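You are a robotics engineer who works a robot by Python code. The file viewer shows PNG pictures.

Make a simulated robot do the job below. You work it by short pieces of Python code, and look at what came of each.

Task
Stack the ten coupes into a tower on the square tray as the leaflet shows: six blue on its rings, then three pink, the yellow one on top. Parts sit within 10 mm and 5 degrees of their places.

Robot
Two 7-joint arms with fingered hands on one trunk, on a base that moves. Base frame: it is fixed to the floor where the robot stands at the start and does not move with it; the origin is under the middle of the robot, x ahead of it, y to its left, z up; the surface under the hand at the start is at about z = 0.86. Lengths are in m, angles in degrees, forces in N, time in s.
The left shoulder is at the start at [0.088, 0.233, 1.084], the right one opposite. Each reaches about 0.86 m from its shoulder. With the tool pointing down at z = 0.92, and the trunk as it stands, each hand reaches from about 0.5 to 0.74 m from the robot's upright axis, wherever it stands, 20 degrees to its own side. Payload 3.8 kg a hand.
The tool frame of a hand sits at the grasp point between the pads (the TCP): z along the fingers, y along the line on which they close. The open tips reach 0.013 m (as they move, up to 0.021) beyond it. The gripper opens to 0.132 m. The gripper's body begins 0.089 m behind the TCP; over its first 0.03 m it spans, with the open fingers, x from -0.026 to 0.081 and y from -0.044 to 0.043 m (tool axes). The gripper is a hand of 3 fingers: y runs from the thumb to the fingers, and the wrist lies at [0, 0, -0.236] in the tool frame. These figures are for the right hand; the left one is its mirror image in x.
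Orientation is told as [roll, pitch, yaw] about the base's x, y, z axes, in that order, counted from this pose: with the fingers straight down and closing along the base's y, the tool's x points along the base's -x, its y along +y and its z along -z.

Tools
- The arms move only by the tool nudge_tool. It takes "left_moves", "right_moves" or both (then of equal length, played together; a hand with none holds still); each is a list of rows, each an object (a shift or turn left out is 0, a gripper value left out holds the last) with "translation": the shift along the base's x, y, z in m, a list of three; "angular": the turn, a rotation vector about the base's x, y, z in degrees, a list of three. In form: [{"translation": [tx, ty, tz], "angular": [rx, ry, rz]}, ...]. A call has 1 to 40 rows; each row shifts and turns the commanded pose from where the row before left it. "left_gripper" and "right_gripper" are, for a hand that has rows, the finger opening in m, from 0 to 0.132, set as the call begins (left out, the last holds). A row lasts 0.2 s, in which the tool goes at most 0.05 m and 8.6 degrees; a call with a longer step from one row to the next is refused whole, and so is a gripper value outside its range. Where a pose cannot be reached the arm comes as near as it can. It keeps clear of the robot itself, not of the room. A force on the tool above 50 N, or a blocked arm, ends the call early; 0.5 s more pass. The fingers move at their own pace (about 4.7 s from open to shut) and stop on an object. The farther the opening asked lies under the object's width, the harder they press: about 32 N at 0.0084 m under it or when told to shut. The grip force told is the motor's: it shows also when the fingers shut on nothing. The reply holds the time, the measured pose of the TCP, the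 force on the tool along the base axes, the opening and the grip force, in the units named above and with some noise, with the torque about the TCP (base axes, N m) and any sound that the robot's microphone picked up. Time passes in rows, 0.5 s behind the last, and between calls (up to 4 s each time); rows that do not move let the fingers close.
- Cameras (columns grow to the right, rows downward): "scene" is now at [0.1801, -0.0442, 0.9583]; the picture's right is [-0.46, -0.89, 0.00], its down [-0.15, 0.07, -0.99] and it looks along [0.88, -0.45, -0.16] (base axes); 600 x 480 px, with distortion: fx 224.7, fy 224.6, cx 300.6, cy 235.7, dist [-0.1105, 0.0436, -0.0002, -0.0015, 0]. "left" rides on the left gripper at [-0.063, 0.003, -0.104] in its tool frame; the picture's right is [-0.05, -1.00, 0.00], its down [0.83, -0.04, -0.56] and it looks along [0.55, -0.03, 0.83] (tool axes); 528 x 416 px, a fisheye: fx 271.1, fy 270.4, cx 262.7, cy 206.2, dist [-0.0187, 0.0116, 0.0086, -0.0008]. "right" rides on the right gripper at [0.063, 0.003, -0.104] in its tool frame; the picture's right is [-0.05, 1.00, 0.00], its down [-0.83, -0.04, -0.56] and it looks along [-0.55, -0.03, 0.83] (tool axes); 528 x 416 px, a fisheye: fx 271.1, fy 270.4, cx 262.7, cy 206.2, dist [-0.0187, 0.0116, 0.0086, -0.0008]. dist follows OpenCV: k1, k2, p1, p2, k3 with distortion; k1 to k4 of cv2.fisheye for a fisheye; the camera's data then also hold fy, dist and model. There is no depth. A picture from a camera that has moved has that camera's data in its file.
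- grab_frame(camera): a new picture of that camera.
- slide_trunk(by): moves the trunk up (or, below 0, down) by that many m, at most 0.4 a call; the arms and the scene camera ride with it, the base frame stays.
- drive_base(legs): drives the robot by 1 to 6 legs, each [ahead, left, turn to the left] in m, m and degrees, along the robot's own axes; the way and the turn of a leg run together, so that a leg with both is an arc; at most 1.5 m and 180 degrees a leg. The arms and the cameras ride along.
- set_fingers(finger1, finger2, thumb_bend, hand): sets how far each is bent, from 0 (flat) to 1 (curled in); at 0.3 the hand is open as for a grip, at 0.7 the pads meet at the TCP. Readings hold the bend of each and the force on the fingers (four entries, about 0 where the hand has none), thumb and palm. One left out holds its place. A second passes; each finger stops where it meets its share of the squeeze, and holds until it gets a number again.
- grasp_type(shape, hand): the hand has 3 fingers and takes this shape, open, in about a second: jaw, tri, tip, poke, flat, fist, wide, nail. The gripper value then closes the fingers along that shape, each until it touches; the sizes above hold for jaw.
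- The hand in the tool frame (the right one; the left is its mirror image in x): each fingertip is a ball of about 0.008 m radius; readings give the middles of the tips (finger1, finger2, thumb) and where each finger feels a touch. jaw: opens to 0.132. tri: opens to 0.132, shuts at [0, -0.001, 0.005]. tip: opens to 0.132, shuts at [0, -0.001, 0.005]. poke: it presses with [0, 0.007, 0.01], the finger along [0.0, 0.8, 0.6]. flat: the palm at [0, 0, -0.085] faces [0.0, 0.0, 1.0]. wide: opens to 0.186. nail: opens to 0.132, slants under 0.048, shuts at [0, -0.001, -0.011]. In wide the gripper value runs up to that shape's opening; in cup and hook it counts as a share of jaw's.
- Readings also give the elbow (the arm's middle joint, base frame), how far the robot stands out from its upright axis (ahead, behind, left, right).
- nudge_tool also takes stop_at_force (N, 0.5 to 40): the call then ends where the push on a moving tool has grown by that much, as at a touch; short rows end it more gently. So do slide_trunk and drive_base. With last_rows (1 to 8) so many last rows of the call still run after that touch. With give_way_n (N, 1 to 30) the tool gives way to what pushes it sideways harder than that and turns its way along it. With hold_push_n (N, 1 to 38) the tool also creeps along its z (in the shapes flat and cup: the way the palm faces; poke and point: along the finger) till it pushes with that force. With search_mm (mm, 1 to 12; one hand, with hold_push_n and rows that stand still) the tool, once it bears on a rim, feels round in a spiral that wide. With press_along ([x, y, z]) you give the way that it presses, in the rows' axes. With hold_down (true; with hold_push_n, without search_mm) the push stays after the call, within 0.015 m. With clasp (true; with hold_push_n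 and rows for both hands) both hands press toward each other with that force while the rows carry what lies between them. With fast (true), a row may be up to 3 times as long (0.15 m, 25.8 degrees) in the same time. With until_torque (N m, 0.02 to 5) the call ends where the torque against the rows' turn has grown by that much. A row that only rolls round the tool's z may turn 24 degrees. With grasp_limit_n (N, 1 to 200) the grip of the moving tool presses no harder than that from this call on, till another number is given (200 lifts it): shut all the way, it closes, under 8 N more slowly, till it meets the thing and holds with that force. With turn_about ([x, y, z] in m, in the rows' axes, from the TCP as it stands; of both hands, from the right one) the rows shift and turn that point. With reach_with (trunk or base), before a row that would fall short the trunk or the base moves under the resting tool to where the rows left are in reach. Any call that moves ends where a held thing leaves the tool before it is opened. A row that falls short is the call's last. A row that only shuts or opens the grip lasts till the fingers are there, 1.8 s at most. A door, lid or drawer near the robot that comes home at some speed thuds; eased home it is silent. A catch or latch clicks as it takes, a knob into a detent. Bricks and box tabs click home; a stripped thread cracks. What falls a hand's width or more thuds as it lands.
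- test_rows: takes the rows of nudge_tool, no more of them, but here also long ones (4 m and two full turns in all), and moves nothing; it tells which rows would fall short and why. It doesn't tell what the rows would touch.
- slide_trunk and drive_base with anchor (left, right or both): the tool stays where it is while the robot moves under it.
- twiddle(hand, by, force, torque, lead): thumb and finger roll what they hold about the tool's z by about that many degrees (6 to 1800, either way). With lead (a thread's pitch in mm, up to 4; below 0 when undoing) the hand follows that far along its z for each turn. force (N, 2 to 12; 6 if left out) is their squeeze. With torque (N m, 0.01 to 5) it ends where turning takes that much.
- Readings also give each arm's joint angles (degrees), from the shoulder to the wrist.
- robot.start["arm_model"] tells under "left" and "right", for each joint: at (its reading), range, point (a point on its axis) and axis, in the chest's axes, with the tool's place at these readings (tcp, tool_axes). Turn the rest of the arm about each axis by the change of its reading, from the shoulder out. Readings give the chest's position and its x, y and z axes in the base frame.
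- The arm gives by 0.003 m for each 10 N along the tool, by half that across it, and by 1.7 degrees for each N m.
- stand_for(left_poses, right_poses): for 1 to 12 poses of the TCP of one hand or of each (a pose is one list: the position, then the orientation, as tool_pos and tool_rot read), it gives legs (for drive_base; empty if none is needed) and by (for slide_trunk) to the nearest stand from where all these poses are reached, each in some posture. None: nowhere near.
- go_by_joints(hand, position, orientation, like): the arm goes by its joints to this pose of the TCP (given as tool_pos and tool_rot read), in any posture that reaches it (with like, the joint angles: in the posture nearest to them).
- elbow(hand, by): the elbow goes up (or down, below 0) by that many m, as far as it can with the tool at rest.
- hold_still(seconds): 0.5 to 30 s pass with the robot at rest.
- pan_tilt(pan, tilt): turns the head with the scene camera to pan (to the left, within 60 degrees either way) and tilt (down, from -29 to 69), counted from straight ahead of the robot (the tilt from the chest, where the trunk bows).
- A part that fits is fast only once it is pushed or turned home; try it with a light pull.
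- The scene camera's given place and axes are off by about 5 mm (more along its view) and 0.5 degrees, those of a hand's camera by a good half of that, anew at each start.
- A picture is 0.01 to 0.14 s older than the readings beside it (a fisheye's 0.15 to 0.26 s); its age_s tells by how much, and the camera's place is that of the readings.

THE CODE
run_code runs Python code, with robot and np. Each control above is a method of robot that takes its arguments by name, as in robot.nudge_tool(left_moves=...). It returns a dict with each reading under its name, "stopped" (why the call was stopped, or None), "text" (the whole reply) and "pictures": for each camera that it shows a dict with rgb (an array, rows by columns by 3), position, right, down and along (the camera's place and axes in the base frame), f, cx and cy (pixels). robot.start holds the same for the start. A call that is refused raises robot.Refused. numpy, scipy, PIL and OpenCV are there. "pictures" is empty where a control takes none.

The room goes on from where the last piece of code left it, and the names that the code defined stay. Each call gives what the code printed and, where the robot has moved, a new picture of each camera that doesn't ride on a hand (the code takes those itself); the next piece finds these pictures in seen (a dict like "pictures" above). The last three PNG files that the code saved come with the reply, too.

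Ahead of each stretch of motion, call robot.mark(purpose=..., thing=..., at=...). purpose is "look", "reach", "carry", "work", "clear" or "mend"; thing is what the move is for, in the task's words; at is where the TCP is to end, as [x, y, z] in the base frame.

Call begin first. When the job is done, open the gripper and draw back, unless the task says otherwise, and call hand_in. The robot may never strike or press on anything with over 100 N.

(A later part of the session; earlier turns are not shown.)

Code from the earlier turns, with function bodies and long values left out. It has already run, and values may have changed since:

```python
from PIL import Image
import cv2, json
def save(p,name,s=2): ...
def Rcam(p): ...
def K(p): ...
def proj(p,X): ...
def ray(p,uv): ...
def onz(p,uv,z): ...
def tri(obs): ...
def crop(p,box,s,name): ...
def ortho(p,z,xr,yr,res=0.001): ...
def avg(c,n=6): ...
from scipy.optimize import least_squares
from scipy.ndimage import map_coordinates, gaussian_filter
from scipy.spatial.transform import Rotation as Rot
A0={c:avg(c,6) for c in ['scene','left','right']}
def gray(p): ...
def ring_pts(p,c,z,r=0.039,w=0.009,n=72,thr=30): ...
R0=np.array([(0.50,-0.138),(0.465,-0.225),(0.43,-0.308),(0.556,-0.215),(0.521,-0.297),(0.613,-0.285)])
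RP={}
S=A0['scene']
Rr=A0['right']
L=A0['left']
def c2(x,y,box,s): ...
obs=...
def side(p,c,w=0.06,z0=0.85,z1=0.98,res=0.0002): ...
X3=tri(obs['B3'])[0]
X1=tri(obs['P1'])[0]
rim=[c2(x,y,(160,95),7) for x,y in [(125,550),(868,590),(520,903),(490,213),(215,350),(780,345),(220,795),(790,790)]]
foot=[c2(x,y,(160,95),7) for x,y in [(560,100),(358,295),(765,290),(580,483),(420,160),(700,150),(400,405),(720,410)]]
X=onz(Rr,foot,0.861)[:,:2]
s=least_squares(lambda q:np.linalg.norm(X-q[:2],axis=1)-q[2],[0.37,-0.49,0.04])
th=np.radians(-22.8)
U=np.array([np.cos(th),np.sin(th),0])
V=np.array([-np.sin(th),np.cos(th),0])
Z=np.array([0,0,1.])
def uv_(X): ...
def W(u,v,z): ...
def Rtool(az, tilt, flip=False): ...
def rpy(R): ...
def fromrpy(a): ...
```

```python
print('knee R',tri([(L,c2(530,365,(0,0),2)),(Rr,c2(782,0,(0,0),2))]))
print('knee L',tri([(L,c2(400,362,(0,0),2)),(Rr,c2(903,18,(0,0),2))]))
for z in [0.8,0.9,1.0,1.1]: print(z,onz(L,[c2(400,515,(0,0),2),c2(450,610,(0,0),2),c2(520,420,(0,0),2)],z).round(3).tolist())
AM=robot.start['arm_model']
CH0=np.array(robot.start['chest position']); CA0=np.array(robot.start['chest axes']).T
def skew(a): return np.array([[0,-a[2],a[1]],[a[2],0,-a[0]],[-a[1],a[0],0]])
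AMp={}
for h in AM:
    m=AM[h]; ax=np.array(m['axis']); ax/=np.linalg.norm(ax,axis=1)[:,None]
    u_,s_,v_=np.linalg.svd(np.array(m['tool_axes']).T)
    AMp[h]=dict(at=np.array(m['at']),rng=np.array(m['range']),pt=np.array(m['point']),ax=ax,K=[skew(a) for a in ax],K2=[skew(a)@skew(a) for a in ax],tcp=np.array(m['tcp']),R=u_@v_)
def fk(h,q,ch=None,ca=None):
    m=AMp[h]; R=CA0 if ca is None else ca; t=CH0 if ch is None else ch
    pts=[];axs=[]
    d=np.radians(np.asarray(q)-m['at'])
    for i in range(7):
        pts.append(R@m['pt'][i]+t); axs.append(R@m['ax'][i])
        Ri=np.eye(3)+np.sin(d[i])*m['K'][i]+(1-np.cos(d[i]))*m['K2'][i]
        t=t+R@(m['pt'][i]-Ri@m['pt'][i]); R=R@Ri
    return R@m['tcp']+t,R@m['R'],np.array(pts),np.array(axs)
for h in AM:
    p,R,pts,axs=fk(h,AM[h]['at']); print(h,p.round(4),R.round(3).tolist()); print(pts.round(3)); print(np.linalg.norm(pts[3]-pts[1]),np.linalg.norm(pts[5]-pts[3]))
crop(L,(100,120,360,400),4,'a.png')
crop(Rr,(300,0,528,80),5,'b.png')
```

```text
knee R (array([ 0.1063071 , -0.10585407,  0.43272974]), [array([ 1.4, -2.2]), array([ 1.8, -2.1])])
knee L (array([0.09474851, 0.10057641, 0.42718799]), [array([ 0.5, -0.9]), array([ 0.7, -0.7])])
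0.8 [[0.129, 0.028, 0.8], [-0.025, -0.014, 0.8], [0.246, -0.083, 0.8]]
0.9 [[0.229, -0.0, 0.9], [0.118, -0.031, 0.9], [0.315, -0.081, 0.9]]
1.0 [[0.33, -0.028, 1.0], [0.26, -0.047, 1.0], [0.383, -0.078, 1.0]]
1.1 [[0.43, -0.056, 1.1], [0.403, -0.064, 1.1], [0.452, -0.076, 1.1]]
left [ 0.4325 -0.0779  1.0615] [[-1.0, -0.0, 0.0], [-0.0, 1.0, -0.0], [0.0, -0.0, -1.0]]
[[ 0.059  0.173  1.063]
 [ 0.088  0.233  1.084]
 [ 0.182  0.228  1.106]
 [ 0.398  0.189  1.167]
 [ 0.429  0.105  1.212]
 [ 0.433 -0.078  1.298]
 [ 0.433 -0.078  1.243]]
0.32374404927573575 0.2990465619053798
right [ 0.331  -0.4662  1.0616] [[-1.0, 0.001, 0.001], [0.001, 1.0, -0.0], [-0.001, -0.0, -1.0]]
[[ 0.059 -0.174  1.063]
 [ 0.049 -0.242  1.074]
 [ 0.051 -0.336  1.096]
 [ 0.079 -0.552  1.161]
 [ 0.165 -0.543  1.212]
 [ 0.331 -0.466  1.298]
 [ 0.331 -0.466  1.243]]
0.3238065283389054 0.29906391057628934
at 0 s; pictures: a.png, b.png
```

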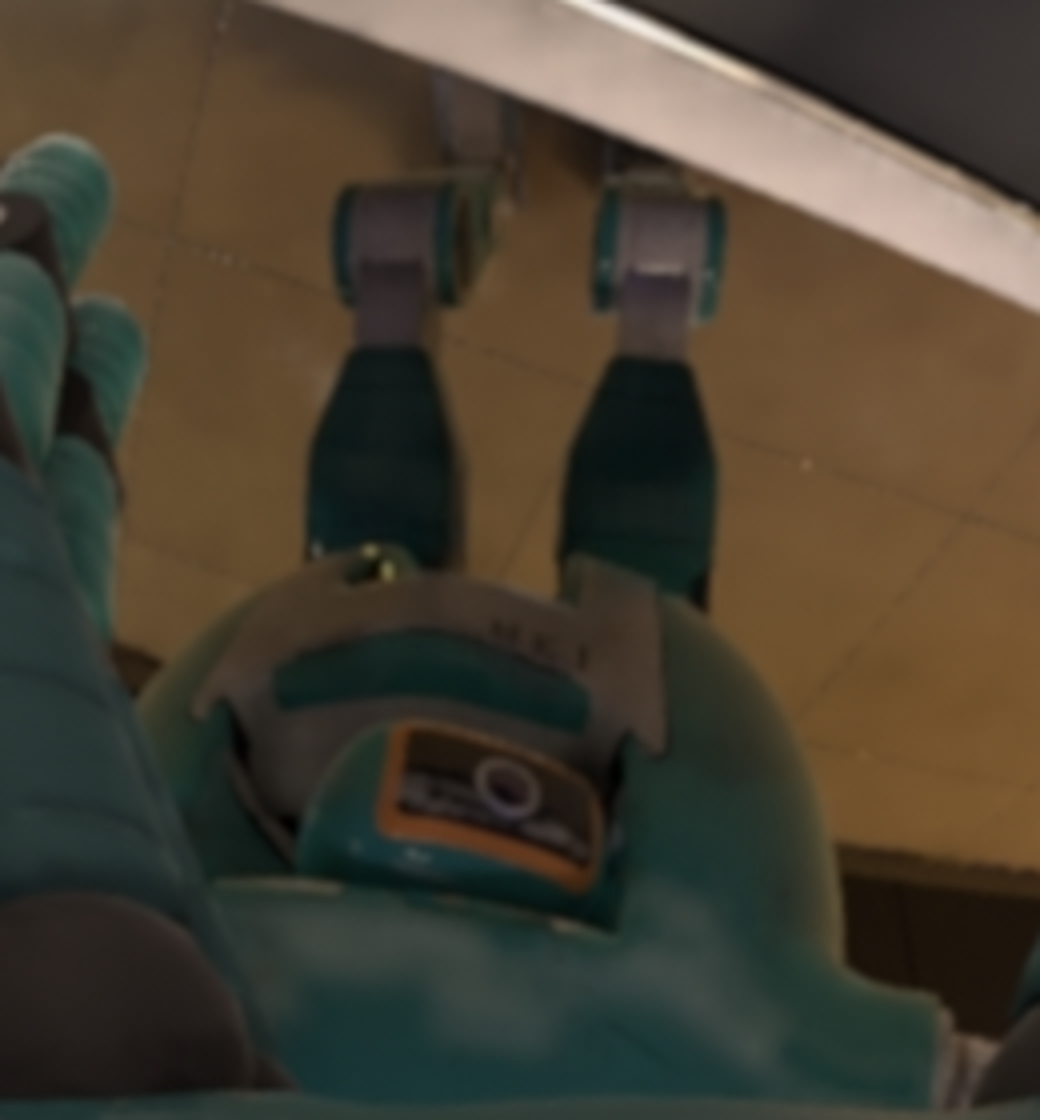

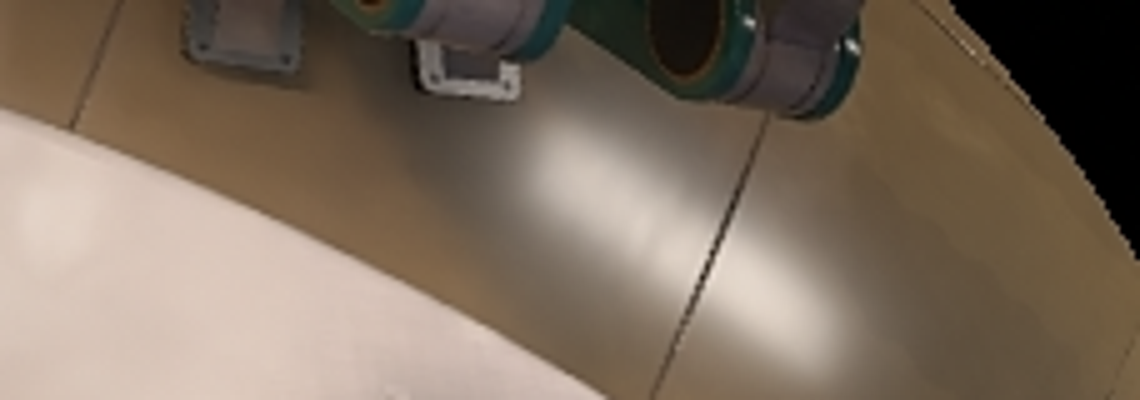

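```python
def rotv(w,th,v):
    th=np.asarray(th)[...,None]
    return v*np.cos(th)+np.cross(w,v)*np.sin(th)+w*(v@w)[...,None]*(1-np.cos(th))
def sp1(w,u,v):
    up=u-w*(u@w)[...,None]; vp=v-w*(v@w)[...,None]
    return np.arctan2(np.cross(up,vp)@w,(up*vp).sum(-1))
def sp2(w1,w2,u,v,s):
    c=w1@w2; a=(c*(u@w2)-v@w1)/(c*c-1); b=(c*(v@w1)-u@w2)/(c*c-1); n=np.cross(w1,w2)
    g2=((u*u).sum(-1)-a*a-b*b-2*a*b*c)/(n@n)
    g=s*np.sqrt(np.where(g2>=0,g2,np.nan))
    z=a[...,None]*w1+b[...,None]*w2+g[...,None]*n
    return sp1(w1,z,v),sp1(w2,u,z)
np.seterr(invalid='ignore')
import itertools
def ikall(h,p,R,ch,ca,step=4):
    m=AMp[h]; pt=m['pt'];ax=m['ax']
    pc=ca.T@(p-ch); Rc=ca.T@R; G=Rc@m['R'].T
    w=pc+G@(pt[5]-m['tcp'])
    q1=np.arange(m['rng'][0,0],m['rng'][0,1],step)
    sg=np.array(list(itertools.product([1,-1],[1,-1])))
    n=len(q1); q1=np.tile(q1,4); sg=np.repeat(sg,n,0)
    d1=np.radians(q1-m['at'][0]); N=len(d1)
    w1=rotv(ax[0],-d1,np.tile(w-pt[0],(N,1)))+pt[0]-pt[1]
    D2=(w1*w1).sum(1)
    u=pt[5]-pt[3]; v=pt[1]-pt[3]; a=ax[3]
    up=u-a*(u@a); vp=v-a*(v@a); t0=np.arctan2(np.cross(up,vp)@a,up@vp)
    cc=(up@up+vp@vp-(D2-(a@(u-v))**2))/(2*np.linalg.norm(up)*np.linalg.norm(vp))
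    d4=t0-np.arccos(cc)
    w4=rotv(a,d4,np.tile(u,(N,1)))+pt[3]-pt[1]
    d2,d3=sp2(ax[1],ax[2],w4,w1,sg[:,0])
    def back(vv):
        vv=np.tile(vv,(N,1))
        for i,d in enumerate([d1,d2,d3,d4]): vv=rotv(ax[i],-d,vv)
        return vv
    d5,d6=sp2(ax[4],ax[5],np.tile(ax[6],(N,1)),back(G@ax[6]),sg[:,1])
    e=m['R'][:,0]; ee=rotv(ax[5],-d6,rotv(ax[4],-d5,back(G@e)))
    d7=sp1(ax[6],np.tile(e,(N,1)),ee)
    q=np.degrees(np.stack([d1,d2,d3,d4,d5,d6,d7],1))+m['at']; q=(q+180)%360-180
    mg=np.minimum(q-m['rng'][:,0],m['rng'][:,1]-q).min(1)
    ok=np.isfinite(mg)
    return q[ok],mg[ok]
def best(h,p,R,ch,ca,sgn=None):
    q,mg=ikall(h,p,R,ch,ca)
    if sgn is not None and len(q):
        k=np.sign(q[:,5])==sgn; q=q[k];mg=mg[k]
    if len(q)==0: return None,-99
    i=mg.argmax(); return q[i],mg[i]
for h in AM:
    print(best(h,np.array(robot.start[h+'_tool_pos']),fromrpy([0,0,0]),CH0,CA0))
ch=CH0+[0,0,0.1]
for flip in [False,True]:
 for tilt in [0,15,30,45,60]:
  print('flip',flip,'tilt',tilt)
  for z in [0.965,1.10,1.22]:
    print(z,[int(best('right',np.array([0.088+d,-0.233,z]),Rtool(0,tilt,flip),ch,CA0,-1)[1]) for d in np.arange(0.25,0.86,0.05)])
print(np.arange(0.25,0.86,0.05))
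```

```text
(array([150.        ,  33.63567129, -86.0358698 ,  81.41999192,
       -55.52574777,  91.9195392 , -10.82350974]), np.float64(20.0))
(array([150.        ,  15.68823273,  90.30778154, 111.5598023 ,
        55.27140739,  93.9043689 ,  -8.80563824]), np.float64(20.0))
flip False tilt 0
0.965 [8, 15, 21, 33, 40, 39, 38, 32, -99, -99, -99, -99, -99]
1.1 [17, 18, 24, 25, 26, 26, 27, 17, -99, -99, -99, -99, -99]
1.22 [13, 11, 11, 12, 12, 13, 10, -99, -99, -99, -99, -99, -99]
flip False tilt 15
0.965 [-3, 6, 16, 19, 30, 42, 48, 48, 44, -99, -99, -99, -99]
1.1 [5, 14, 18, 25, 32, 32, 33, 34, 34, -99, -99, -99, -99]
1.22 [19, 17, 16, 17, 19, 20, 21, 23, -99, -99, -99, -99, -99]
flip False tilt 30
0.965 [-15, -5, 4, 15, 18, 29, 40, 54, 56, 50, -99, -99, -99]
1.1 [-6, 1, 10, 19, 22, 33, 40, 42, 44, 43, -99, -99, -99]
1.22 [12, 18, 20, 23, 25, 28, 28, 31, 32, -99, -99, -99, -99]
flip False tilt 45
0.965 [-22, -13, -4, 5, 12, 19, 30, 42, 55, 64, 49, -99, -99]
1.1 [-18, -10, -1, 7, 18, 21, 31, 43, 52, 52, 47, -99, -99]
1.22 [0, 5, 12, 20, 21, 30, 36, 39, 40, 42, 24, -99, -99]
flip False tilt 60
0.965 [-23, -16, -7, 1, 9, 14, 24, 35, 48, 61, 63, 38, -99]
1.1 [-29, -21, -11, -2, 7, 16, 22, 33, 45, 58, 64, 42, -99]
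1.22 [-11, -6, 0, 7, 16, 19, 28, 39, 48, 52, 52, 27, -99]
flip True tilt 0
0.965 [8, 15, 21, 27, 34, 39, 38, 32, -99, -99, -99, -99, -99]
1.1 [17, 18, 24, 25, 26, 26, 27, 17, -99, -99, -99, -99, -99]
1.22 [13, 11, 11, 12, 12, 13, 10, -99, -99, -99, -99, -99, -99]
flip True tilt 15
0.965 [-3, 4, 10, 17, 22, 28, 35, 43, 44, -99, -99, -99, -99]
1.1 [5, 14, 18, 21, 27, 32, 33, 34, 34, -99, -99, -99, -99]
1.22 [19, 17, 16, 17, 19, 20, 21, 23, -99, -99, -99, -99, -99]
flip True tilt 30
0.965 [-15, -5, 2, 8, 18, 24, 30, 35, 41, 50, -99, -99, -99]
1.1 [-6, 1, 9, 14, 18, 23, 29, 36, 44, 43, -99, -99, -99]
1.22 [11, 17, 19, 19, 24, 28, 28, 31, 32, -99, -99, -99, -99]
flip True tilt 45
0.965 [-22, -13, -4, 5, 9, 19, 30, 34, 40, 45, 49, -99, -99]
1.1 [-18, -10, -1, 2, 11, 20, 25, 31, 36, 43, 47, -99, -99]
1.22 [0, 5, 11, 15, 17, 23, 28, 34, 39, 42, 24, -99, -99]
flip True tilt 60
0.965 [-23, -16, -7, 1, 9, 14, 24, 35, 47, 49, 55, 38, -99]
1.1 [-29, -21, -11, -2, 6, 11, 22, 30, 36, 44, 49, 42, -99]
1.22 [-11, -6, 0, 5, 10, 19, 25, 30, 36, 42, 48, 27, -99]
[0.25 0.3  0.35 0.4  0.45 0.5  0.55 0.6  0.65 0.7  0.75 0.8  0.85]
at 0 s; pictures: none, as the robot has not moved
```

```python
np.set_printoptions(suppress=True,linewidth=200)
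h='right'
q,mg=ikall(h,np.array(robot.start[h+'_tool_pos']),fromrpy([0,0,0]),CH0,CA0,step=15)
for a,b in zip(q,mg):
    if b>-10: print(a.round(0),round(b),fk(h,a)[2][3].round(2))
for rows in ([{'translation':[0.04,-0.03,-0.09]}],[{'translation':[0.2,0.2,0.15]}],[{'translation':[0.1,0.16,0.03]}],[{'translation':[0.1,0.16,0.03],'angular':[0,0,170]}]):
    r=robot.test_rows(right_moves=rows); print(r)
```

```text
[ -66.   98.  119.  106.  114. -111.  -67.] 0 [ 0.07 -0.55  1.18]
[ -51.  100.  107.  105.  113. -114.  -66.] 1 [ 0.08 -0.55  1.17]
[ -36.  100.   95.  105.  112. -117.  -65.] -2 [ 0.08 -0.55  1.15]
[ -21.  100.   82.  105.  112. -119.  -63.] -4 [ 0.09 -0.56  1.14]
[  -6.  100.   70.  105.  111. -122.  -62.] -7 [ 0.1  -0.56  1.13]
[ 129.   19.   73.  111. -114. -115.  159.] 0 [ 0.4  -0.21  1.16]
[ 144.   16.   85.  112. -121. -100.  167.] 5 [ 0.37 -0.18  1.23]
[ 159.   16.   98.  112. -130.  -86.  177.] -5 [ 0.32 -0.17  1.3 ]
[-66.  98. 119. 106. -66. 111. 113.] 0 [ 0.07 -0.55  1.18]
[-51. 100. 107. 105. -67. 114. 114.] 1 [ 0.08 -0.55  1.17]
[-36. 100.  95. 105. -68. 117. 115.] -2 [ 0.08 -0.55  1.15]
[-21. 100.  82. 105. -68. 119. 117.] -4 [ 0.09 -0.56  1.14]
[ -6. 100.  70. 105. -69. 122. 118.] -7 [ 0.1  -0.56  1.13]
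[129.  19.  73. 111.  66. 115. -21.] 0 [ 0.4  -0.21  1.16]
[144.  16.  85. 112.  59. 100. -13.] 15 [ 0.37 -0.18  1.23]
[159.  16.  98. 112.  50.  86.  -3.] 11 [ 0.32 -0.17  1.3 ]
[ 54. 150. -34. 108. 142. -82. -92.] -3 [ 0.04 -0.43  1.32]
[ 69. 138. -34. 109. 130. -92. -81.] 9 [ 0.04 -0.49  1.27]
[  84.  130.  -40.  110.  124. -101.  -75.] 14 [ 0.05 -0.52  1.23]
[  99.  126.  -49.  110.  120. -107.  -71.] 8 [ 0.06 -0.53  1.2 ]
[ 114.  123.  -60.  111.  117. -111.  -68.] 4 [ 0.07 -0.54  1.18]
[ 129.  122.  -73.  111.  115. -114.  -67.] 1 [ 0.08 -0.55  1.17]
[ 144.  121.  -85.  112.  112. -117.  -65.] -2 [ 0.08 -0.55  1.15]
[ 159.  121.  -98.  112.  110. -120.  -64.] -5 [ 0.09 -0.55  1.14]
[ 54. 150. -34. 108. -38.  82.  88.] -3 [ 0.04 -0.43  1.32]
[ 69. 138. -34. 109. -50.  92.  99.] 9 [ 0.04 -0.49  1.27]
[ 84. 130. -40. 110. -56. 101. 105.] 14 [ 0.05 -0.52  1.23]
[ 99. 126. -49. 110. -60. 107. 109.] 8 [ 0.06 -0.53  1.2 ]
[114. 123. -60. 111. -63. 111. 112.] 4 [ 0.07 -0.54  1.18]
[129. 122. -73. 111. -65. 114. 113.] 1 [ 0.08 -0.55  1.17]
[144. 121. -85. 112. -68. 117. 115.] -2 [ 0.08 -0.55  1.15]
[159. 121. -98. 112. -70. 120. 116.] -5 [ 0.09 -0.55  1.14]
{'stopped': None, 'text': 'every row is in reach\nright fingertips at the last pose, as now bent (base frame): [[0.359, -0.422, 0.967], [0.383, -0.422, 0.967], [0.371, -0.571, 0.968]]', 'every row is in reach': '', 'right fingertips at the last pose, as now bent (base frame)': [[0.359, -0.422, 0.967], [0.383, -0.422, 0.967], [0.371, -0.571, 0.968]], 'pictures': {}}
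{'stopped': None, 'text': 'right hand would fall short: row 1 (row 1: joint 1, 6 at its end (1 is at the shoulder); short by 0.276 m and 0.0 degrees; another posture of the arm reaches the last pose; with reach_with the robot looks for a place from which the rows are in reach)\nright fingertips at the last pose, as now bent (base frame): [[0.519, -0.192, 1.207], [0.543, -0.192, 1.207], [0.531, -0.341, 1.208]]', 'right hand would fall short': 'row 1 (row 1: joint 1, 6 at its end (1 is at the shoulder); short by 0.276 m and 0.0 degrees; another posture of the arm reaches the last pose; with reach_with the robot looks for a place from which the rows are in reach)', 'right fingertips at the last pose, as now bent (base frame)': [[0.519, -0.192, 1.207], [0.543, -0.192, 1.207], [0.531, -0.341, 1.208]], 'pictures': {}}
{'stopped': None, 'text': 'every row is in reach\nright fingertips at the last pose, as now bent (base frame): [[0.419, -0.232, 1.087], [0.443, -0.232, 1.087], [0.431, -0.381, 1.088]]', 'every row is in reach': '', 'right fingertips at the last pose, as now bent (base frame)': [[0.419, -0.232, 1.087], [0.443, -0.232, 1.087], [0.431, -0.381, 1.088]], 'pictures': {}}
{'stopped': None, 'text': 'right hand would fall short: row 1 (row 1: joint 6, 7 at its end (1 is at the shoulder); short by 0.047 m and 43.0 degrees; another posture of the arm reaches the last pose; with reach_with the robot looks for a place from which the rows are in reach)\nright fingertips at the last pose, as now bent (base frame): [[0.43, -0.381, 1.087], [0.406, -0.376, 1.087], [0.444, -0.232, 1.088]]', 'right hand would fall short': 'row 1 (row 1: joint 6, 7 at its end (1 is at the shoulder); short by 0.047 m and 43.0 degrees; another posture of the arm reaches the last pose; with reach_with the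 robot looks for a place from which the rows are in reach)', 'right fingertips at the last pose, as now bent (base frame)': [[0.43, -0.381, 1.087], [0.406, -0.376, 1.087], [0.444, -0.232, 1.088]], 'pictures': {}}
at 0 s; pictures: scene
```

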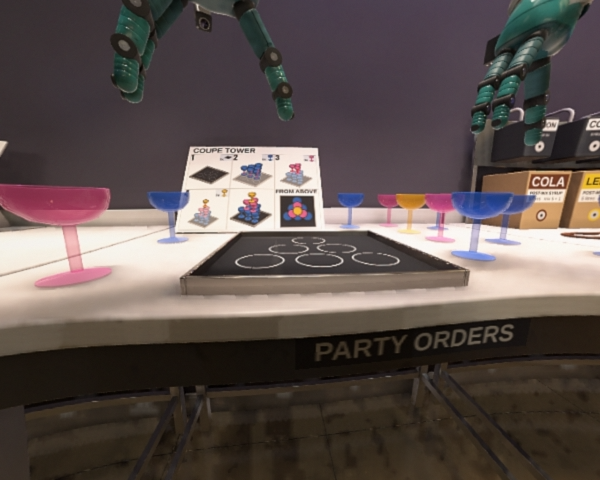

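```python
TH=-22.8
C={'B3':(0.531,-0.311),'B5':(0.509,-0.575),'B4':(0.650,-0.504),'P2':(0.691,-0.363),'Y':(0.817,-0.351),'B6':(0.875,-0.495),'B2':(0.930,-0.197),'P3':(0.970,-0.360),'P1':(0.464,0.295),'B1':(0.707,0.288)}
G={'R1':(0.515,0.065),'R2':(0.515,-0.026),'R3':(0.515,-0.117),'R4':(0.594,0.019),'R5':(0.594,-0.071),'R6':(0.672,-0.026),'Pa':(0.541,0.019),'Pb':(0.541,-0.071),'Pc':(0.620,-0.026),'T':(0.567,-0.026)}
def chest(ub,vb,hd,up):
    Rz=Rot.from_euler('z',hd,degrees=True).as_matrix()
    return W(ub,vb,0)+Rz@CH0+[0,0,up],Rz@CA0
def bestA(h,p,R,ch,ca):
    q,mg=ikall(h,p,R,ch,ca,step=6)
    if len(q):
        k=(q[:,2]<10)&(np.sign(q[:,5])==(-1 if h=='right' else 1)); q=q[k];mg=mg[k]
    if len(q)==0: return None,-99
    i=mg.argmax(); return q[i],mg[i]
def RT(az,tilt): return Rtool(az+TH,tilt)
jobs=[('right','B3','R6',[0,30,60],0),('right','B2','R4',[-10,5],0),('right','B6','R5',[55],0),('right','B4','R2',[0],0),('left','B1','R1',[-60],0),('right','B5','R3',[60],0),
('right','P3','Pc',[20,40,60],1),('left','P1','Pa',[-30,-50],1),('right','P2','Pb',[60],1),('right','Y','T',[30,50],2)]
def evalstand(ub,vb,hd,up=0.1,verbose=False):
    ch,ca=chest(ub,vb,hd,up); out=[]
    for h,c,g,azs,lv in jobs:
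        sh=ch+ca@AMp[h]['pt'][0]+ca@np.array([0,0.06*(1 if h=='left' else -1),0])
        d=W(*C[c],0)-sh; az=np.degrees(np.arctan2(d[1],d[0]))-TH
        res=[]
        for tilt in [0,10,15,20,25,30,35,40]:
            m1=min(bestA(h,W(*C[c],z),RT(az,tilt),ch,ca)[1] for z in [0.965,1.10])
            if m1<0: continue
            m2=max(min(bestA(h,W(*G[g],z+lv*0.113),RT(a,tilt),ch,ca)[1] for z in [0.968,1.02]) for a in azs)
            res.append((min(m1,m2),tilt,m1,m2))
            if min(m1,m2)>14: break
        b=max(res) if res else (-99,99,0,0)
        out.append(f"{c}:{b[1]}/{b[2]:.0f}/{b[3]:.0f}")
    return out
for ub in [0.14,0.17]:
  for hd in [0,-11,-22.8]:
    for vb in [-0.06,-0.12,-0.18]:
        print(ub,hd,vb,*evalstand(ub,vb,hd))
```

```text
0.14 0 -0.06 B3:99/0/0 B2:10/29/24 B6:10/28/10 B4:0/14/10 B1:0/22/33 B5:99/0/0 P3:20/36/17 P1:0/22/23 P2:0/23/14 Y:15/28/17
0.14 0 -0.12 B3:99/0/0 B2:10/29/32 B6:0/18/25 B4:0/16/20 B1:0/21/31 B5:99/0/0 P3:15/25/28 P1:0/25/24 P2:0/19/22 Y:10/26/15
0.14 0 -0.18 B3:99/0/0 B2:10/25/32 B6:0/21/34 B4:0/19/31 B1:10/32/25 B5:99/0/0 P3:15/28/32 P1:0/23/24 P2:0/19/25 Y:10/28/16
0.14 -11 -0.06 B3:0/6/34 B2:15/26/32 B6:10/22/20 B4:0/24/20 B1:0/26/23 B5:0/6/9 P3:25/26/23 P1:0/13/25 P2:0/20/23 Y:10/30/17
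0.14 -11 -0.12 B3:0/4/32 B2:20/37/32 B6:10/29/27 B4:0/23/30 B1:0/25/20 B5:0/7/16 P3:25/31/30 P1:0/19/25 P2:0/22/25 Y:10/31/17
0.14 -11 -0.18 B3:0/5/32 B2:20/22/32 B6:10/30/36 B4:0/17/32 B1:0/23/19 B5:0/10/25 P3:25/31/38 P1:0/16/24 P2:0/25/24 Y:10/32/16
0.14 -22.8 -0.06 B3:0/13/32 B2:30/38/31 B6:20/30/23 B4:0/21/31 B1:0/26/13 B5:0/22/19 P3:35/21/26 P1:0/6/25 P2:0/26/25 Y:10/32/18
0.14 -22.8 -0.12 B3:0/13/32 B2:30/29/32 B6:15/23/34 B4:0/22/32 B1:0/25/10 B5:0/23/27 P3:35/26/33 P1:0/12/22 P2:0/26/24 Y:10/32/17
0.14 -22.8 -0.18 B3:0/15/30 B2:35/33/30 B6:15/34/38 B4:0/24/32 B1:0/24/9 B5:0/18/32 P3:35/23/41 P1:0/17/20 P2:0/26/22 Y:15/33/20
0.17 0 -0.06 B3:99/0/0 B2:0/18/25 B6:0/19/12 B4:0/9/6 B1:0/26/27 B5:99/0/0 P3:10/25/20 P1:0/16/24 P2:0/21/10 Y:15/26/17
0.17 0 -0.12 B3:99/0/0 B2:0/18/34 B6:0/21/20 B4:0/12/16 B1:0/24/24 B5:99/0/0 P3:10/29/27 P1:0/21/25 P2:0/25/18 Y:10/25/15
0.17 0 -0.18 B3:99/0/0 B2:10/32/32 B6:0/21/29 B4:0/16/28 B1:0/23/23 B5:99/0/0 P3:10/29/28 P1:0/22/25 P2:0/18/25 Y:10/26/16
0.17 -11 -0.06 B3:99/0/0 B2:10/28/30 B6:10/29/14 B4:0/23/16 B1:0/26/17 B5:0/1/4 P3:20/35/21 P1:0/8/25 P2:0/19/19 Y:10/29/17
0.17 -11 -0.12 B3:0/1/33 B2:10/24/32 B6:0/18/31 B4:0/24/26 B1:0/26/14 B5:0/2/11 P3:20/38/29 P1:0/17/25 P2:0/21/25 Y:10/30/17
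0.17 -11 -0.18 B3:0/0/32 B2:15/31/32 B6:0/23/33 B4:0/24/32 B1:0/25/13 B5:0/5/21 P3:20/38/32 P1:0/23/24 P2:0/24/24 Y:10/31/16
0.17 -22.8 -0.06 B3:0/7/32 B2:20/28/32 B6:15/34/21 B4:0/20/26 B1:0/24/7 B5:0/19/14 P3:30/33/24 P1:0/1/21 P2:0/25/25 Y:10/32/18
0.17 -22.8 -0.12 B3:0/7/32 B2:25/37/32 B6:10/28/33 B4:0/21/32 B1:0/23/4 B5:0/19/22 P3:30/36/31 P1:0/7/16 P2:0/26/24 Y:10/32/16
0.17 -22.8 -0.18 B3:0/10/32 B2:25/20/30 B6:10/29/38 B4:0/23/32 B1:0/22/4 B5:0/12/31 P3:30/34/38 P1:0/13/14 P2:0/26/22 Y:15/33/19
at 0 s; pictures: none, as the robot has not moved
```

```python
robot.mark(purpose='reach',thing='first blue coupe',at=[0.371,-0.493,0.973])
r=robot.slide_trunk(by=0.1); print(r['text']); ST=r
A1={c:avg(c,4) for c in ['scene','left','right']}
save(A1['right'],'a.png'); save(A1['left'],'b.png'); save(A1['scene'],'c.png',3)
print({k:v for k,v in A1['scene'].items() if k!='rgb'})
```

```text
t: 1.9
left_tool_pos: [0.4351, -0.078, 1.1586]
left_tool_rot: [0.0, 0.4, 0.0]
left_force: [-0.4, 0.2, 0.8]
left_wrist_torque: [0.0, 0.03, 0.04]
left_gripper_width: 0.1318
left_grasp_force: 0.1
left_shape: jaw
left_bend: [0.3, 0.3, 0.3]
left_finger forces: [0.0, 0.0, 0.0, 0.1, 0.0, 0.0]
left_fingertips: [[-0.0122, 0.0743, 0.0048], [0.012, 0.0751, 0.0048], [0.0003, -0.0756, 0.004]]
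left_joint angles: [116.7, 22.1, -61.7, 68.6, -77.1, 107.3, -14.4]
left_elbow: [0.3394, 0.189, 1.3038]
right_tool_pos: [0.3319, -0.4656, 1.1592]
right_tool_rot: [0.0, 0.5, 0.0]
right_force: [0.8, -0.4, 0.6]
right_wrist_torque: [-0.01, -0.01, -0.02]
right_gripper_width: 0.132
right_grasp_force: 0.1
right_shape: jaw
right_bend: [0.3, 0.3, 0.3]
right_finger forces: [0.0, 0.0, 0.0, 0.0, 0.0, 0.1]
right_fingertips: [[0.0121, 0.0747, 0.0054], [-0.0116, 0.074, 0.0054], [-0.0002, -0.0749, 0.0041]]
right_joint angles: [-23.8, 111.7, 55.0, 97.0, 114.2, -106.8, -70.0]
right_elbow: [0.057, -0.535, 1.2982]
trunk travel left (down, up): [-0.473, 0.009]
robot x, y, heading: [0.0015, 0.0023, 0.3]
stands out: [0.523, 0.28, 0.303, 0.607]
chest position: [-0.0102, 0.0, 1.1776]
chest axes: [[0.9865, 0.0001, -0.1637], [-0.0001, 1.0, 0.0002], [0.1637, -0.0002, 0.9865]]
head pan, tilt: [-27.3, 9.4]
{'position': array([ 0.1947, -0.0443,  1.0893]), 'right': array([-0.4585, -0.8887,  0.0003]), 'down': array([-0.1464,  0.0752, -0.9864]), 'along': array([ 0.8766, -0.4523, -0.1646]), 'f': 224.7, 'cx': 300.6, 'cy': 235.7, 'fy': 224.6, 'dist': array([-0.1105,  0.0436, -0.0002, -0.0015,  0.    ]), 'model': 'radial', 'age_s': 0.054}
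at 2 s; pictures: scene, a.png, b.png, c.png
```

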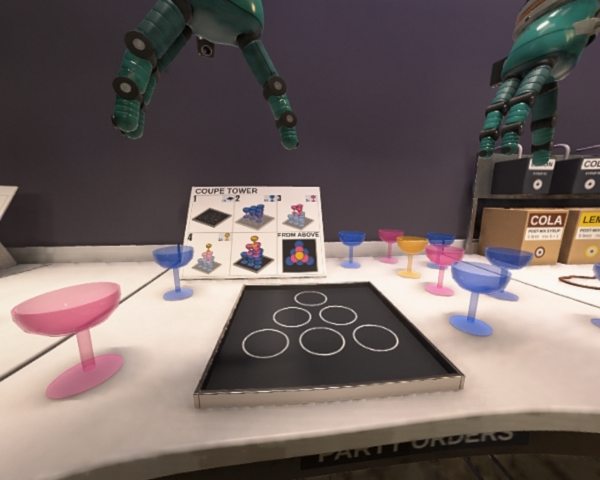

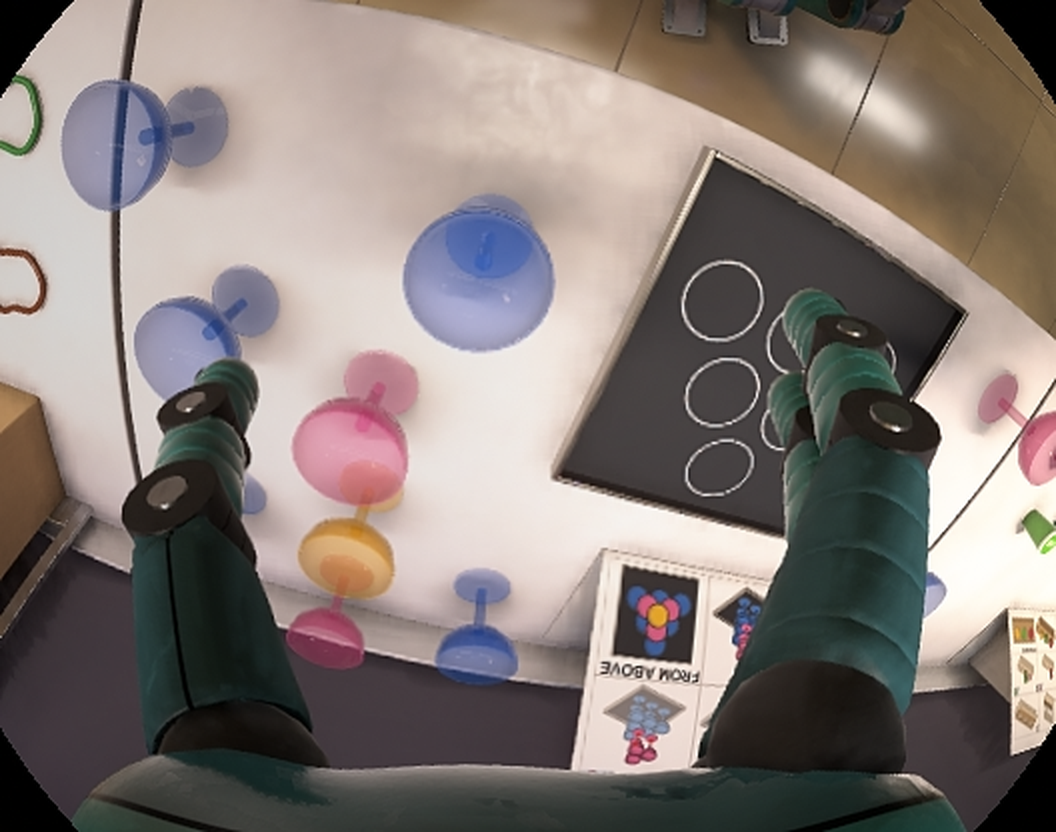

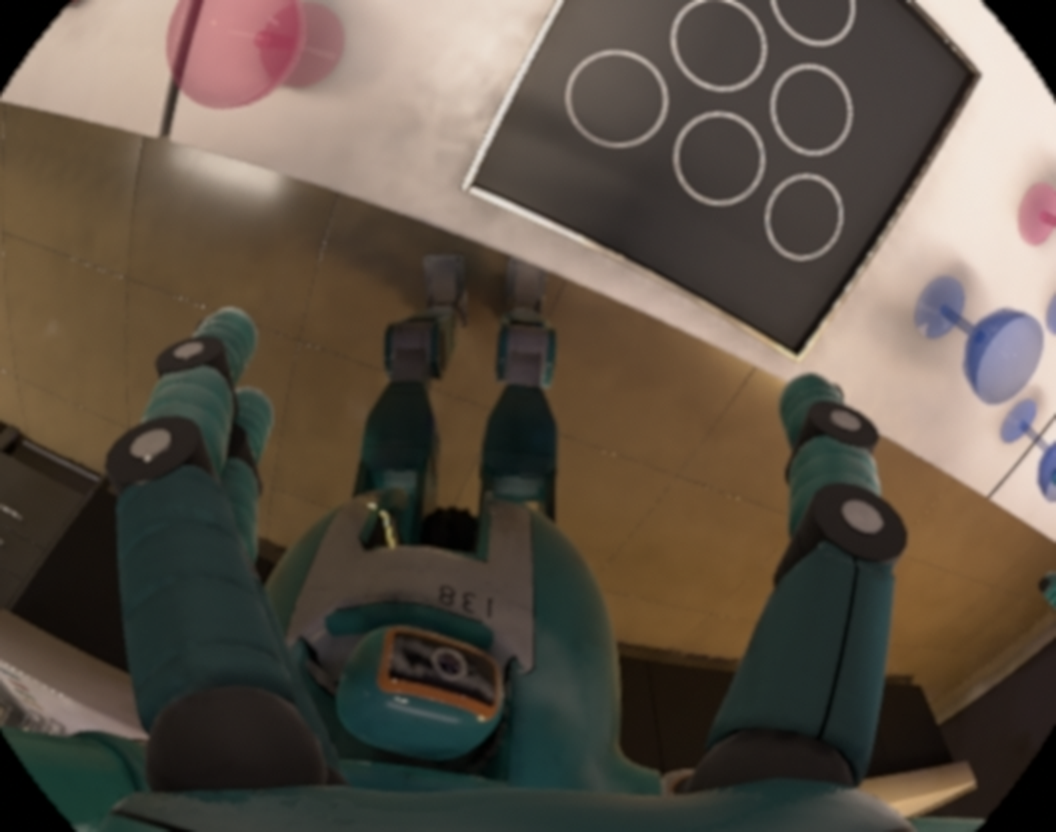

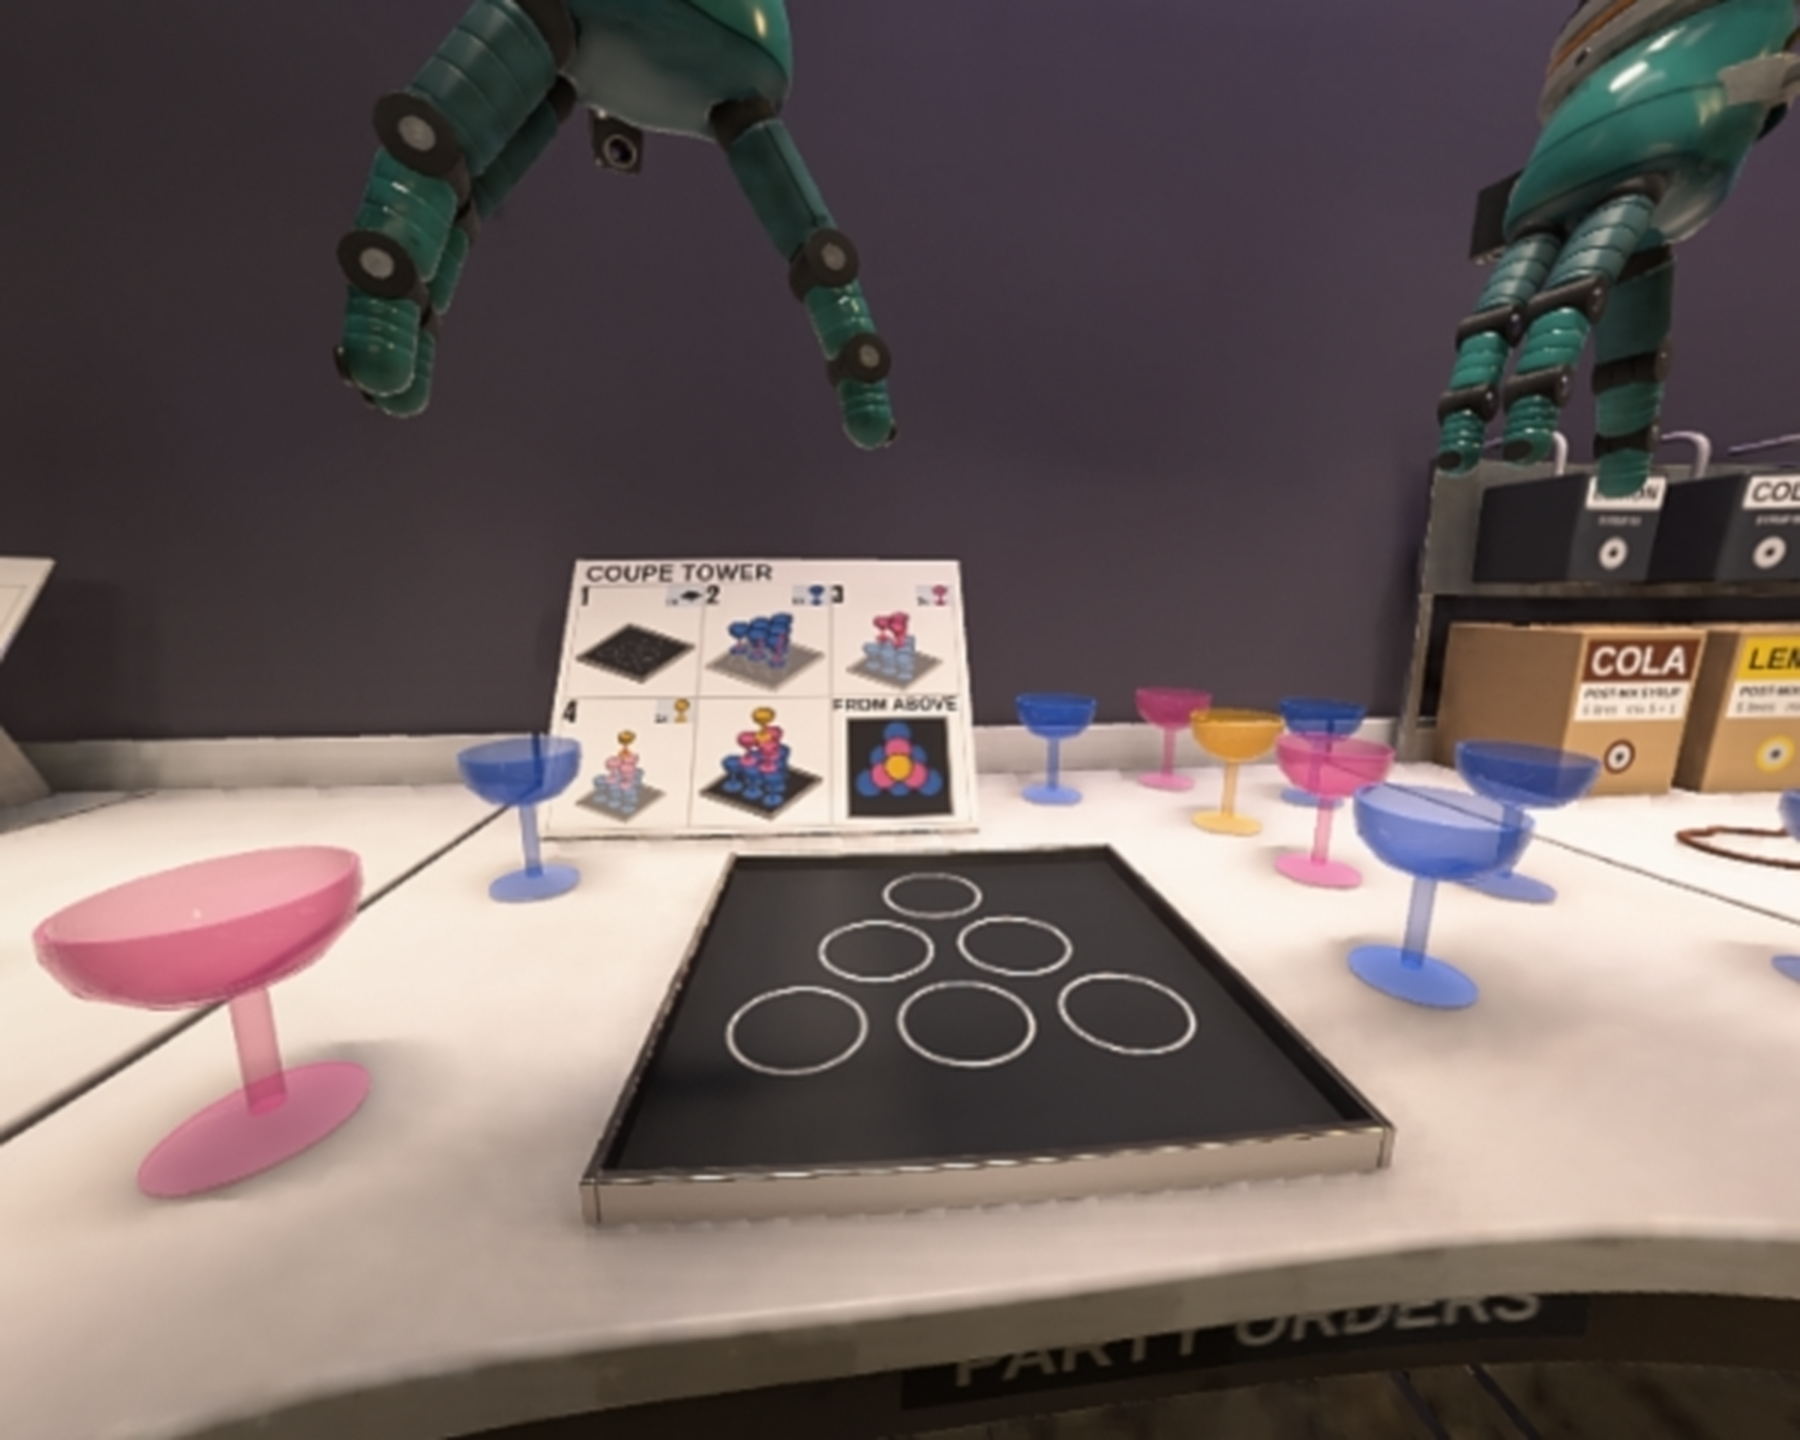

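```python
from scipy.spatial import ConvexHull
def shot(c,n=4):
    p=avg(c,n); p['cam']=c; return p
A1={c:shot(c) for c in ['scene','left','right']}
for c in A0: A0[c]['cam']=c
print([A1[c]['position'] for c in A1])
CAL={c:np.zeros(6) for c in A0}
def cal(p,d=None):
    d=CAL[p['cam']] if d is None else d
    R=Rcam(p); u_,s_,v_=np.linalg.svd(R); R=u_@v_
    q=dict(p); q['position']=p['position']+R@d[:3]; R2=R@Rot.from_rotvec(d[3:]).as_matrix()
    q['right'],q['down'],q['along']=R2.T; return q
SH=dict(H=0.113,R=0.044,D=0.046,n=2.15,F=0.034)
ANG=np.linspace(0,2*np.pi,72,endpoint=False); CS=np.stack([np.cos(ANG),np.sin(ANG),0*ANG],1)
def part_pts(part,sh=None):
    sh=sh or SH
    if part=='bowl':
        t=np.linspace(0,np.pi/2*0.97,14)
        return np.concatenate([CS*sh['R']*np.cos(a)**(2/sh['n'])+[0,0,sh['H']-sh['D']*np.sin(a)**(2/sh['n'])] for a in t])
    if part=='foot': return np.concatenate([CS*sh['F'],CS*sh['F']+[0,0,0.002]])
    if part=='rim': return CS*sh['R']+[0,0,sh['H']]
def outline(p,X,n=48):
    uv=proj(p,X); hull=uv[ConvexHull(uv).vertices]; hull=np.vstack([hull,hull[:1]])
    s=np.r_[0,np.cumsum(np.linalg.norm(np.diff(hull,axis=0),axis=1))]
    t=np.linspace(0,s[-1],n,endpoint=False)
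    e=np.stack([np.interp(t,s,hull[:,0]),np.interp(t,s,hull[:,1])],1)
    tg=np.roll(e,-1,0)-np.roll(e,1,0); nn=np.stack([tg[:,1],-tg[:,0]],1); nn/=np.linalg.norm(nn,axis=1)[:,None]
    return e,nn
def chroma(v,col):
    l=np.log(v+12)
    return {'B':l[...,2]-l[...,0],'P':(l[...,0]+l[...,2])/2-l[...,1],'Y':(l[...,0]+l[...,1])/2-l[...,2]}[col]
def edges(p,X,col,w=3,n=48,cth=0.07,gth=5):
    e,nn=outline(p,X,n); im=np.asarray(p['rgb'],float); Hh,Ww=im.shape[:2]
    ts=np.arange(-w-3,w+3.01,0.25); E=[];N=[]
    uv=e[:,None]+ts[None,:,None]*nn[:,None]
    vv=np.stack([map_coordinates(im[...,k],[uv[...,1],uv[...,0]],order=1,mode='nearest') for k in range(3)],-1)
    for a,b,u,v in zip(e,nn,uv,vv):
        if u.min()<1 or u[:,0].max()>Ww-2 or u[:,1].max()>Hh-2: continue
        if p['cam'] in MASK and MASK[p['cam']] is not None and MASK[p['cam']][int(a[1]),int(a[0])]: continue
        g=np.linalg.norm(gaussian_filter(v,(2,0),order=(1,0),mode='nearest'),axis=1)*4
        ch=chroma(v,col); cand=[]
        for i in range(12,len(ts)-12):
            if g[i]>=g[i-1] and g[i]>g[i+1] and g[i]>gth:
                dc=ch[i-11:i-4].mean()-ch[i+5:i+12].mean()
                if dc>cth: cand.append((g[i]*dc,i))
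        if not cand: continue
        i=max(cand)[1]; d=0.5*(g[i-1]-g[i+1])/(g[i-1]-2*g[i]+g[i+1])
        E.append(a+b*(ts[i]+d*0.25));N.append(b)
    return np.array(E).reshape(-1,2),np.array(N).reshape(-1,2)
def sres(p,X,E,N): return (proj(p,X)@N.T).max(0)-(E*N).sum(1)
def polymask(polys):
    m=np.zeros((416,528),np.uint8)
    for q in polys: cv2.fillPoly(m,[(np.array(q)/2).astype(np.int32)],1)
    return cv2.dilate(m,np.ones((9,9),np.uint8))>0
MASK0={'right':polymask([[(200,355),(260,360),(258,560),(330,760),(140,760),(120,510),(160,400)],[(785,290),(830,285),(890,330),(942,430),(905,770),(700,770),(785,520),(768,390)],[(0,760),(1056,760),(1056,832),(0,832)]]),
'left':polymask([[(205,305),(258,315),(272,400),(260,560),(335,780),(140,780),(105,460),(160,350)],[(780,375),(835,375),(880,430),(908,540),(865,780),(690,780),(790,520)],[(0,770),(1056,770),(1056,832),(0,832)]])}
MASK=dict(MASK0)
CP={k:W(*v,0.86) for k,v in C.items()}
LAT=np.array([(-1/np.sqrt(3),1),(-1/np.sqrt(3),0),(-1/np.sqrt(3),-1),(0.5/np.sqrt(3),0.5),(0.5/np.sqrt(3),-0.5),(2/np.sqrt(3),0)])
TR=np.array([0.514,-0.243,np.radians(-22.8),0.0908,0.0356,0.863])
def rings(tr=None):
    tr=TR if tr is None else tr
    c,s=np.cos(tr[2]),np.sin(tr[2]); return np.c_[tr[:2]+tr[3]*LAT@np.array([[c,s],[-s,c]]),np.full(6,tr[5])]
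def ring_obs(p,idx=range(6)):
    q=cal(p); out=[]
    for i in idx:
        c=rings()[i]; uv=ring_pts(q,c,c[2],r=TR[4],w=0.008,n=36)
        if len(uv) and MASK.get(p['cam']) is not None: uv=uv[~MASK[p['cam']][uv[:,1].astype(int),uv[:,0].astype(int)]]
        if len(uv)<6: continue
        e,nn=outline(q,c+CS*TR[4],200); j=np.linalg.norm(uv[:,None]-e[None],axis=2).argmin(1)
        out.append(('ring',i,uv,nn[j]))
    return out
def coupe_obs(p,names,w=3):
    q=cal(p); out=[]
    for k in names:
        d=CP[k]+[0,0,0.06]-q['position']
        if d@q['along']/np.linalg.norm(d)<0.5: continue
        for part in ['bowl','foot']:
            E,N=edges(q,part_pts(part)+CP[k],k[0],w=w,n=32)
            if len(E)>=6: out.append((part,k,E,N))
    return out
def draw(p,obs_,name,s=2,box=None,extra=[]):
    q=cal(p); im=cv2.resize(np.asarray(p['rgb']).astype(np.uint8),None,fx=s,fy=s,interpolation=cv2.INTER_CUBIC)
    def dot(a,c,r=1):
        if np.all(np.abs(a)<3000): cv2.circle(im,tuple(np.round((a+0.5)*s-0.5).astype(int).tolist()),r,c,-1)
    for part,k,E,N in obs_:
        if k is not None:
            X=rings()[k]+CS*TR[4] if part=='ring' else part_pts(part)+CP[k]
            for a in outline(q,X,90)[0]: dot(a,(0,255,0),0)
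        for a in E: dot(a,(255,0,0))
    for X in extra:
        for a in outline(q,X,120)[0]: dot(a,(0,255,0),0 if s<4 else 1)
    if box: im=im[box[1]*s:box[3]*s,box[0]*s:box[2]*s]
    Image.fromarray(im).save(name)
from scipy.sparse import lil_matrix
def bundle(VIEWS,verbose=True):
    global TR
    names=sorted({k for p,o in VIEWS for part,k,E,N in o if part!='ring'}); cams=['scene','left','right']; shk=list(SH)
    x0=np.r_[np.concatenate([CAL[c] for c in cams]),TR,[SH[k] for k in shk],ZT[0],np.concatenate([CP[k][:2] for k in names]),np.zeros(6*len(VIEWS))]
    o1=30+2*len(names)
    def zof(k,tr,sh,zt): return zt if k in C else tr[5]-0.0003+LEVEL[k]*sh['H']
    def fv(x,i):
        p,o=VIEWS[i]; tr=x[18:24]; sh=dict(zip(shk,x[24:29])); pp={a:part_pts(a,sh) for a in ['bowl','foot']}
        j=cams.index(p['cam']); dv=x[o1+6*i:o1+6*i+6]; q=cal(p,x[6*j:6*j+6]+dv); res=[]
        for part,k,E,N in o:
            if part=='ring': r_=sres(q,rings(tr)[k]+CS*tr[4],E,N)/0.3
            else:
                m=30+2*names.index(k); r_=sres(q,pp[part]+[x[m],x[m+1],zof(k,tr,sh,x[29])],E,N)/0.6
            res.append(np.sign(r_)*np.sqrt(np.log1p(r_**2)))
        res.append(dv/np.array([0.0002]*3+[0.0006]*3))
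        return np.concatenate(res)
    sg=np.array([0.005,0.005,0.008]+[0.009]*3+([0.003]*3+[0.005]*3)*2)
    def f(x): return np.concatenate([fv(x,i) for i in range(len(VIEWS))]+[x[:18]/sg])
    lens=[len(fv(x0,i)) for i in range(len(VIEWS))]; off=np.r_[0,np.cumsum(lens)]
    def jac(x):
        J=np.zeros((off[-1]+18,len(x)))
        for i,(p,o) in enumerate(VIEWS):
            j=cams.index(p['cam']); f0=fv(x,i)
            cols=list(range(6*j,6*j+6))+list(range(18,30))+[30+2*names.index(k)+a for k in {k for part,k,E,N in o if part!='ring'} for a in (0,1)]+list(range(o1+6*i,o1+6*i+6))
            for c in cols:
                y=x.copy(); y[c]+=1e-6; J[off[i]:off[i+1],c]=(fv(y,i)-f0)/1e-6
        J[off[-1]:,:18]=np.diag(1/sg); return J
    s=least_squares(f,x0,jac,x_scale='jac',max_nfev=15); x=s.x
    sd=np.sqrt(np.diag(np.linalg.pinv(s.jac.T@s.jac)))
    for j,c in enumerate(cams): CAL[c]=x[6*j:6*j+6]
    TR=x[18:24]; SH.update(zip(shk,x[24:29])); ZT[0]=x[29]
    for i,k in enumerate(names): CP[k]=np.r_[x[30+2*i:32+2*i],zof(k,TR,SH,x[29])]
    if verbose:
        print('rms',np.sqrt(np.mean(s.fun**2)).round(3),len(s.fun))
        for j,c in enumerate(cams): print(c,(CAL[c][:3]*1000).round(1),np.degrees(CAL[c][3:]).round(2),'+-',(sd[6*j:6*j+3]*1000).round(1))
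        print('tray',TR.round(4),sd[18:24].round(4)); print({k:round(float(v),4) for k,v in SH.items()},'table',round(x[29],4))
        for i,k in enumerate(names): print(k,CP[k].round(4),uv_(CP[k])[0,:2],sd[30+2*i:32+2*i].round(4))
ZT=[0.86]; LEVEL={}
import time; t0=time.time()
for it,w in enumerate([4,2.5]):
    VIEWS=[(p,ring_obs(p)+coupe_obs(p,list(C),w)) for A in (A0,A1) for p in A.values()]
    bundle(VIEWS,it==1)
print(time.time()-t0)
draw(*VIEWS[3],'a.png',3);draw(*VIEWS[5],'b.png',3);draw(*VIEWS[2],'c.png',3)
```

```text
[array([ 0.1947, -0.0443,  1.0893]), array([ 0.4992, -0.0741,  1.2617]), array([ 0.2719, -0.4623,  1.2638])]
rms 0.669 2997
scene [ 2.4 -4.6  7. ] [-0.45 -0.11 -0.31] +- [2.1 2.  2.1]
left [4.7 2.1 3.2] [-0.1  -0.08  0.06] +- [2.1 2.1 2. ]
right [7.4 1.1 1.5] [ 0.41  0.14 -0.09] +- [2.  2.1 2. ]
tray [ 0.5082 -0.2419 -0.399   0.0874  0.0343  0.8711] [0.002  0.002  0.0031 0.0002 0.0001 0.002 ]
{'H': 0.1096, 'R': 0.0425, 'D': 0.0409, 'n': 2.5414, 'F': 0.0335} table 0.8656
B1 [ 0.7574 -0.0131  0.8656] [0.7033 0.2815] [0.0023 0.0024]
B2 [ 0.7675 -0.5299  0.8656] [ 0.9129 -0.191 ] [0.0024 0.0024]
B3 [ 0.3716 -0.486   0.8656] [ 0.5309 -0.304 ] [0.0022 0.002 ]
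B4 [ 0.4034 -0.7006  0.8656] [ 0.6434 -0.4895] [0.0025 0.0022]
B5 [ 0.2474 -0.715   0.8656] [ 0.5052 -0.5633] [0.0025 0.0022]
B6 [ 0.6146 -0.7827  0.8656] [ 0.8699 -0.4834] [0.0029 0.0029]
P1 [0.5374 0.0845 0.8656] [0.4627 0.2861] [0.0023 0.0022]
P2 [ 0.493  -0.5904  0.8656] [ 0.6833 -0.3532] [0.0023 0.0021]
P3 [ 0.7449 -0.6906  0.8656] [ 0.9543 -0.348 ] [0.0026 0.0025]
Y [ 0.6098 -0.6257  0.8656] [ 0.8046 -0.3405] [0.0024 0.0023]
17.326099157333374
at 2 s; pictures: a.png, b.png, c.png
```

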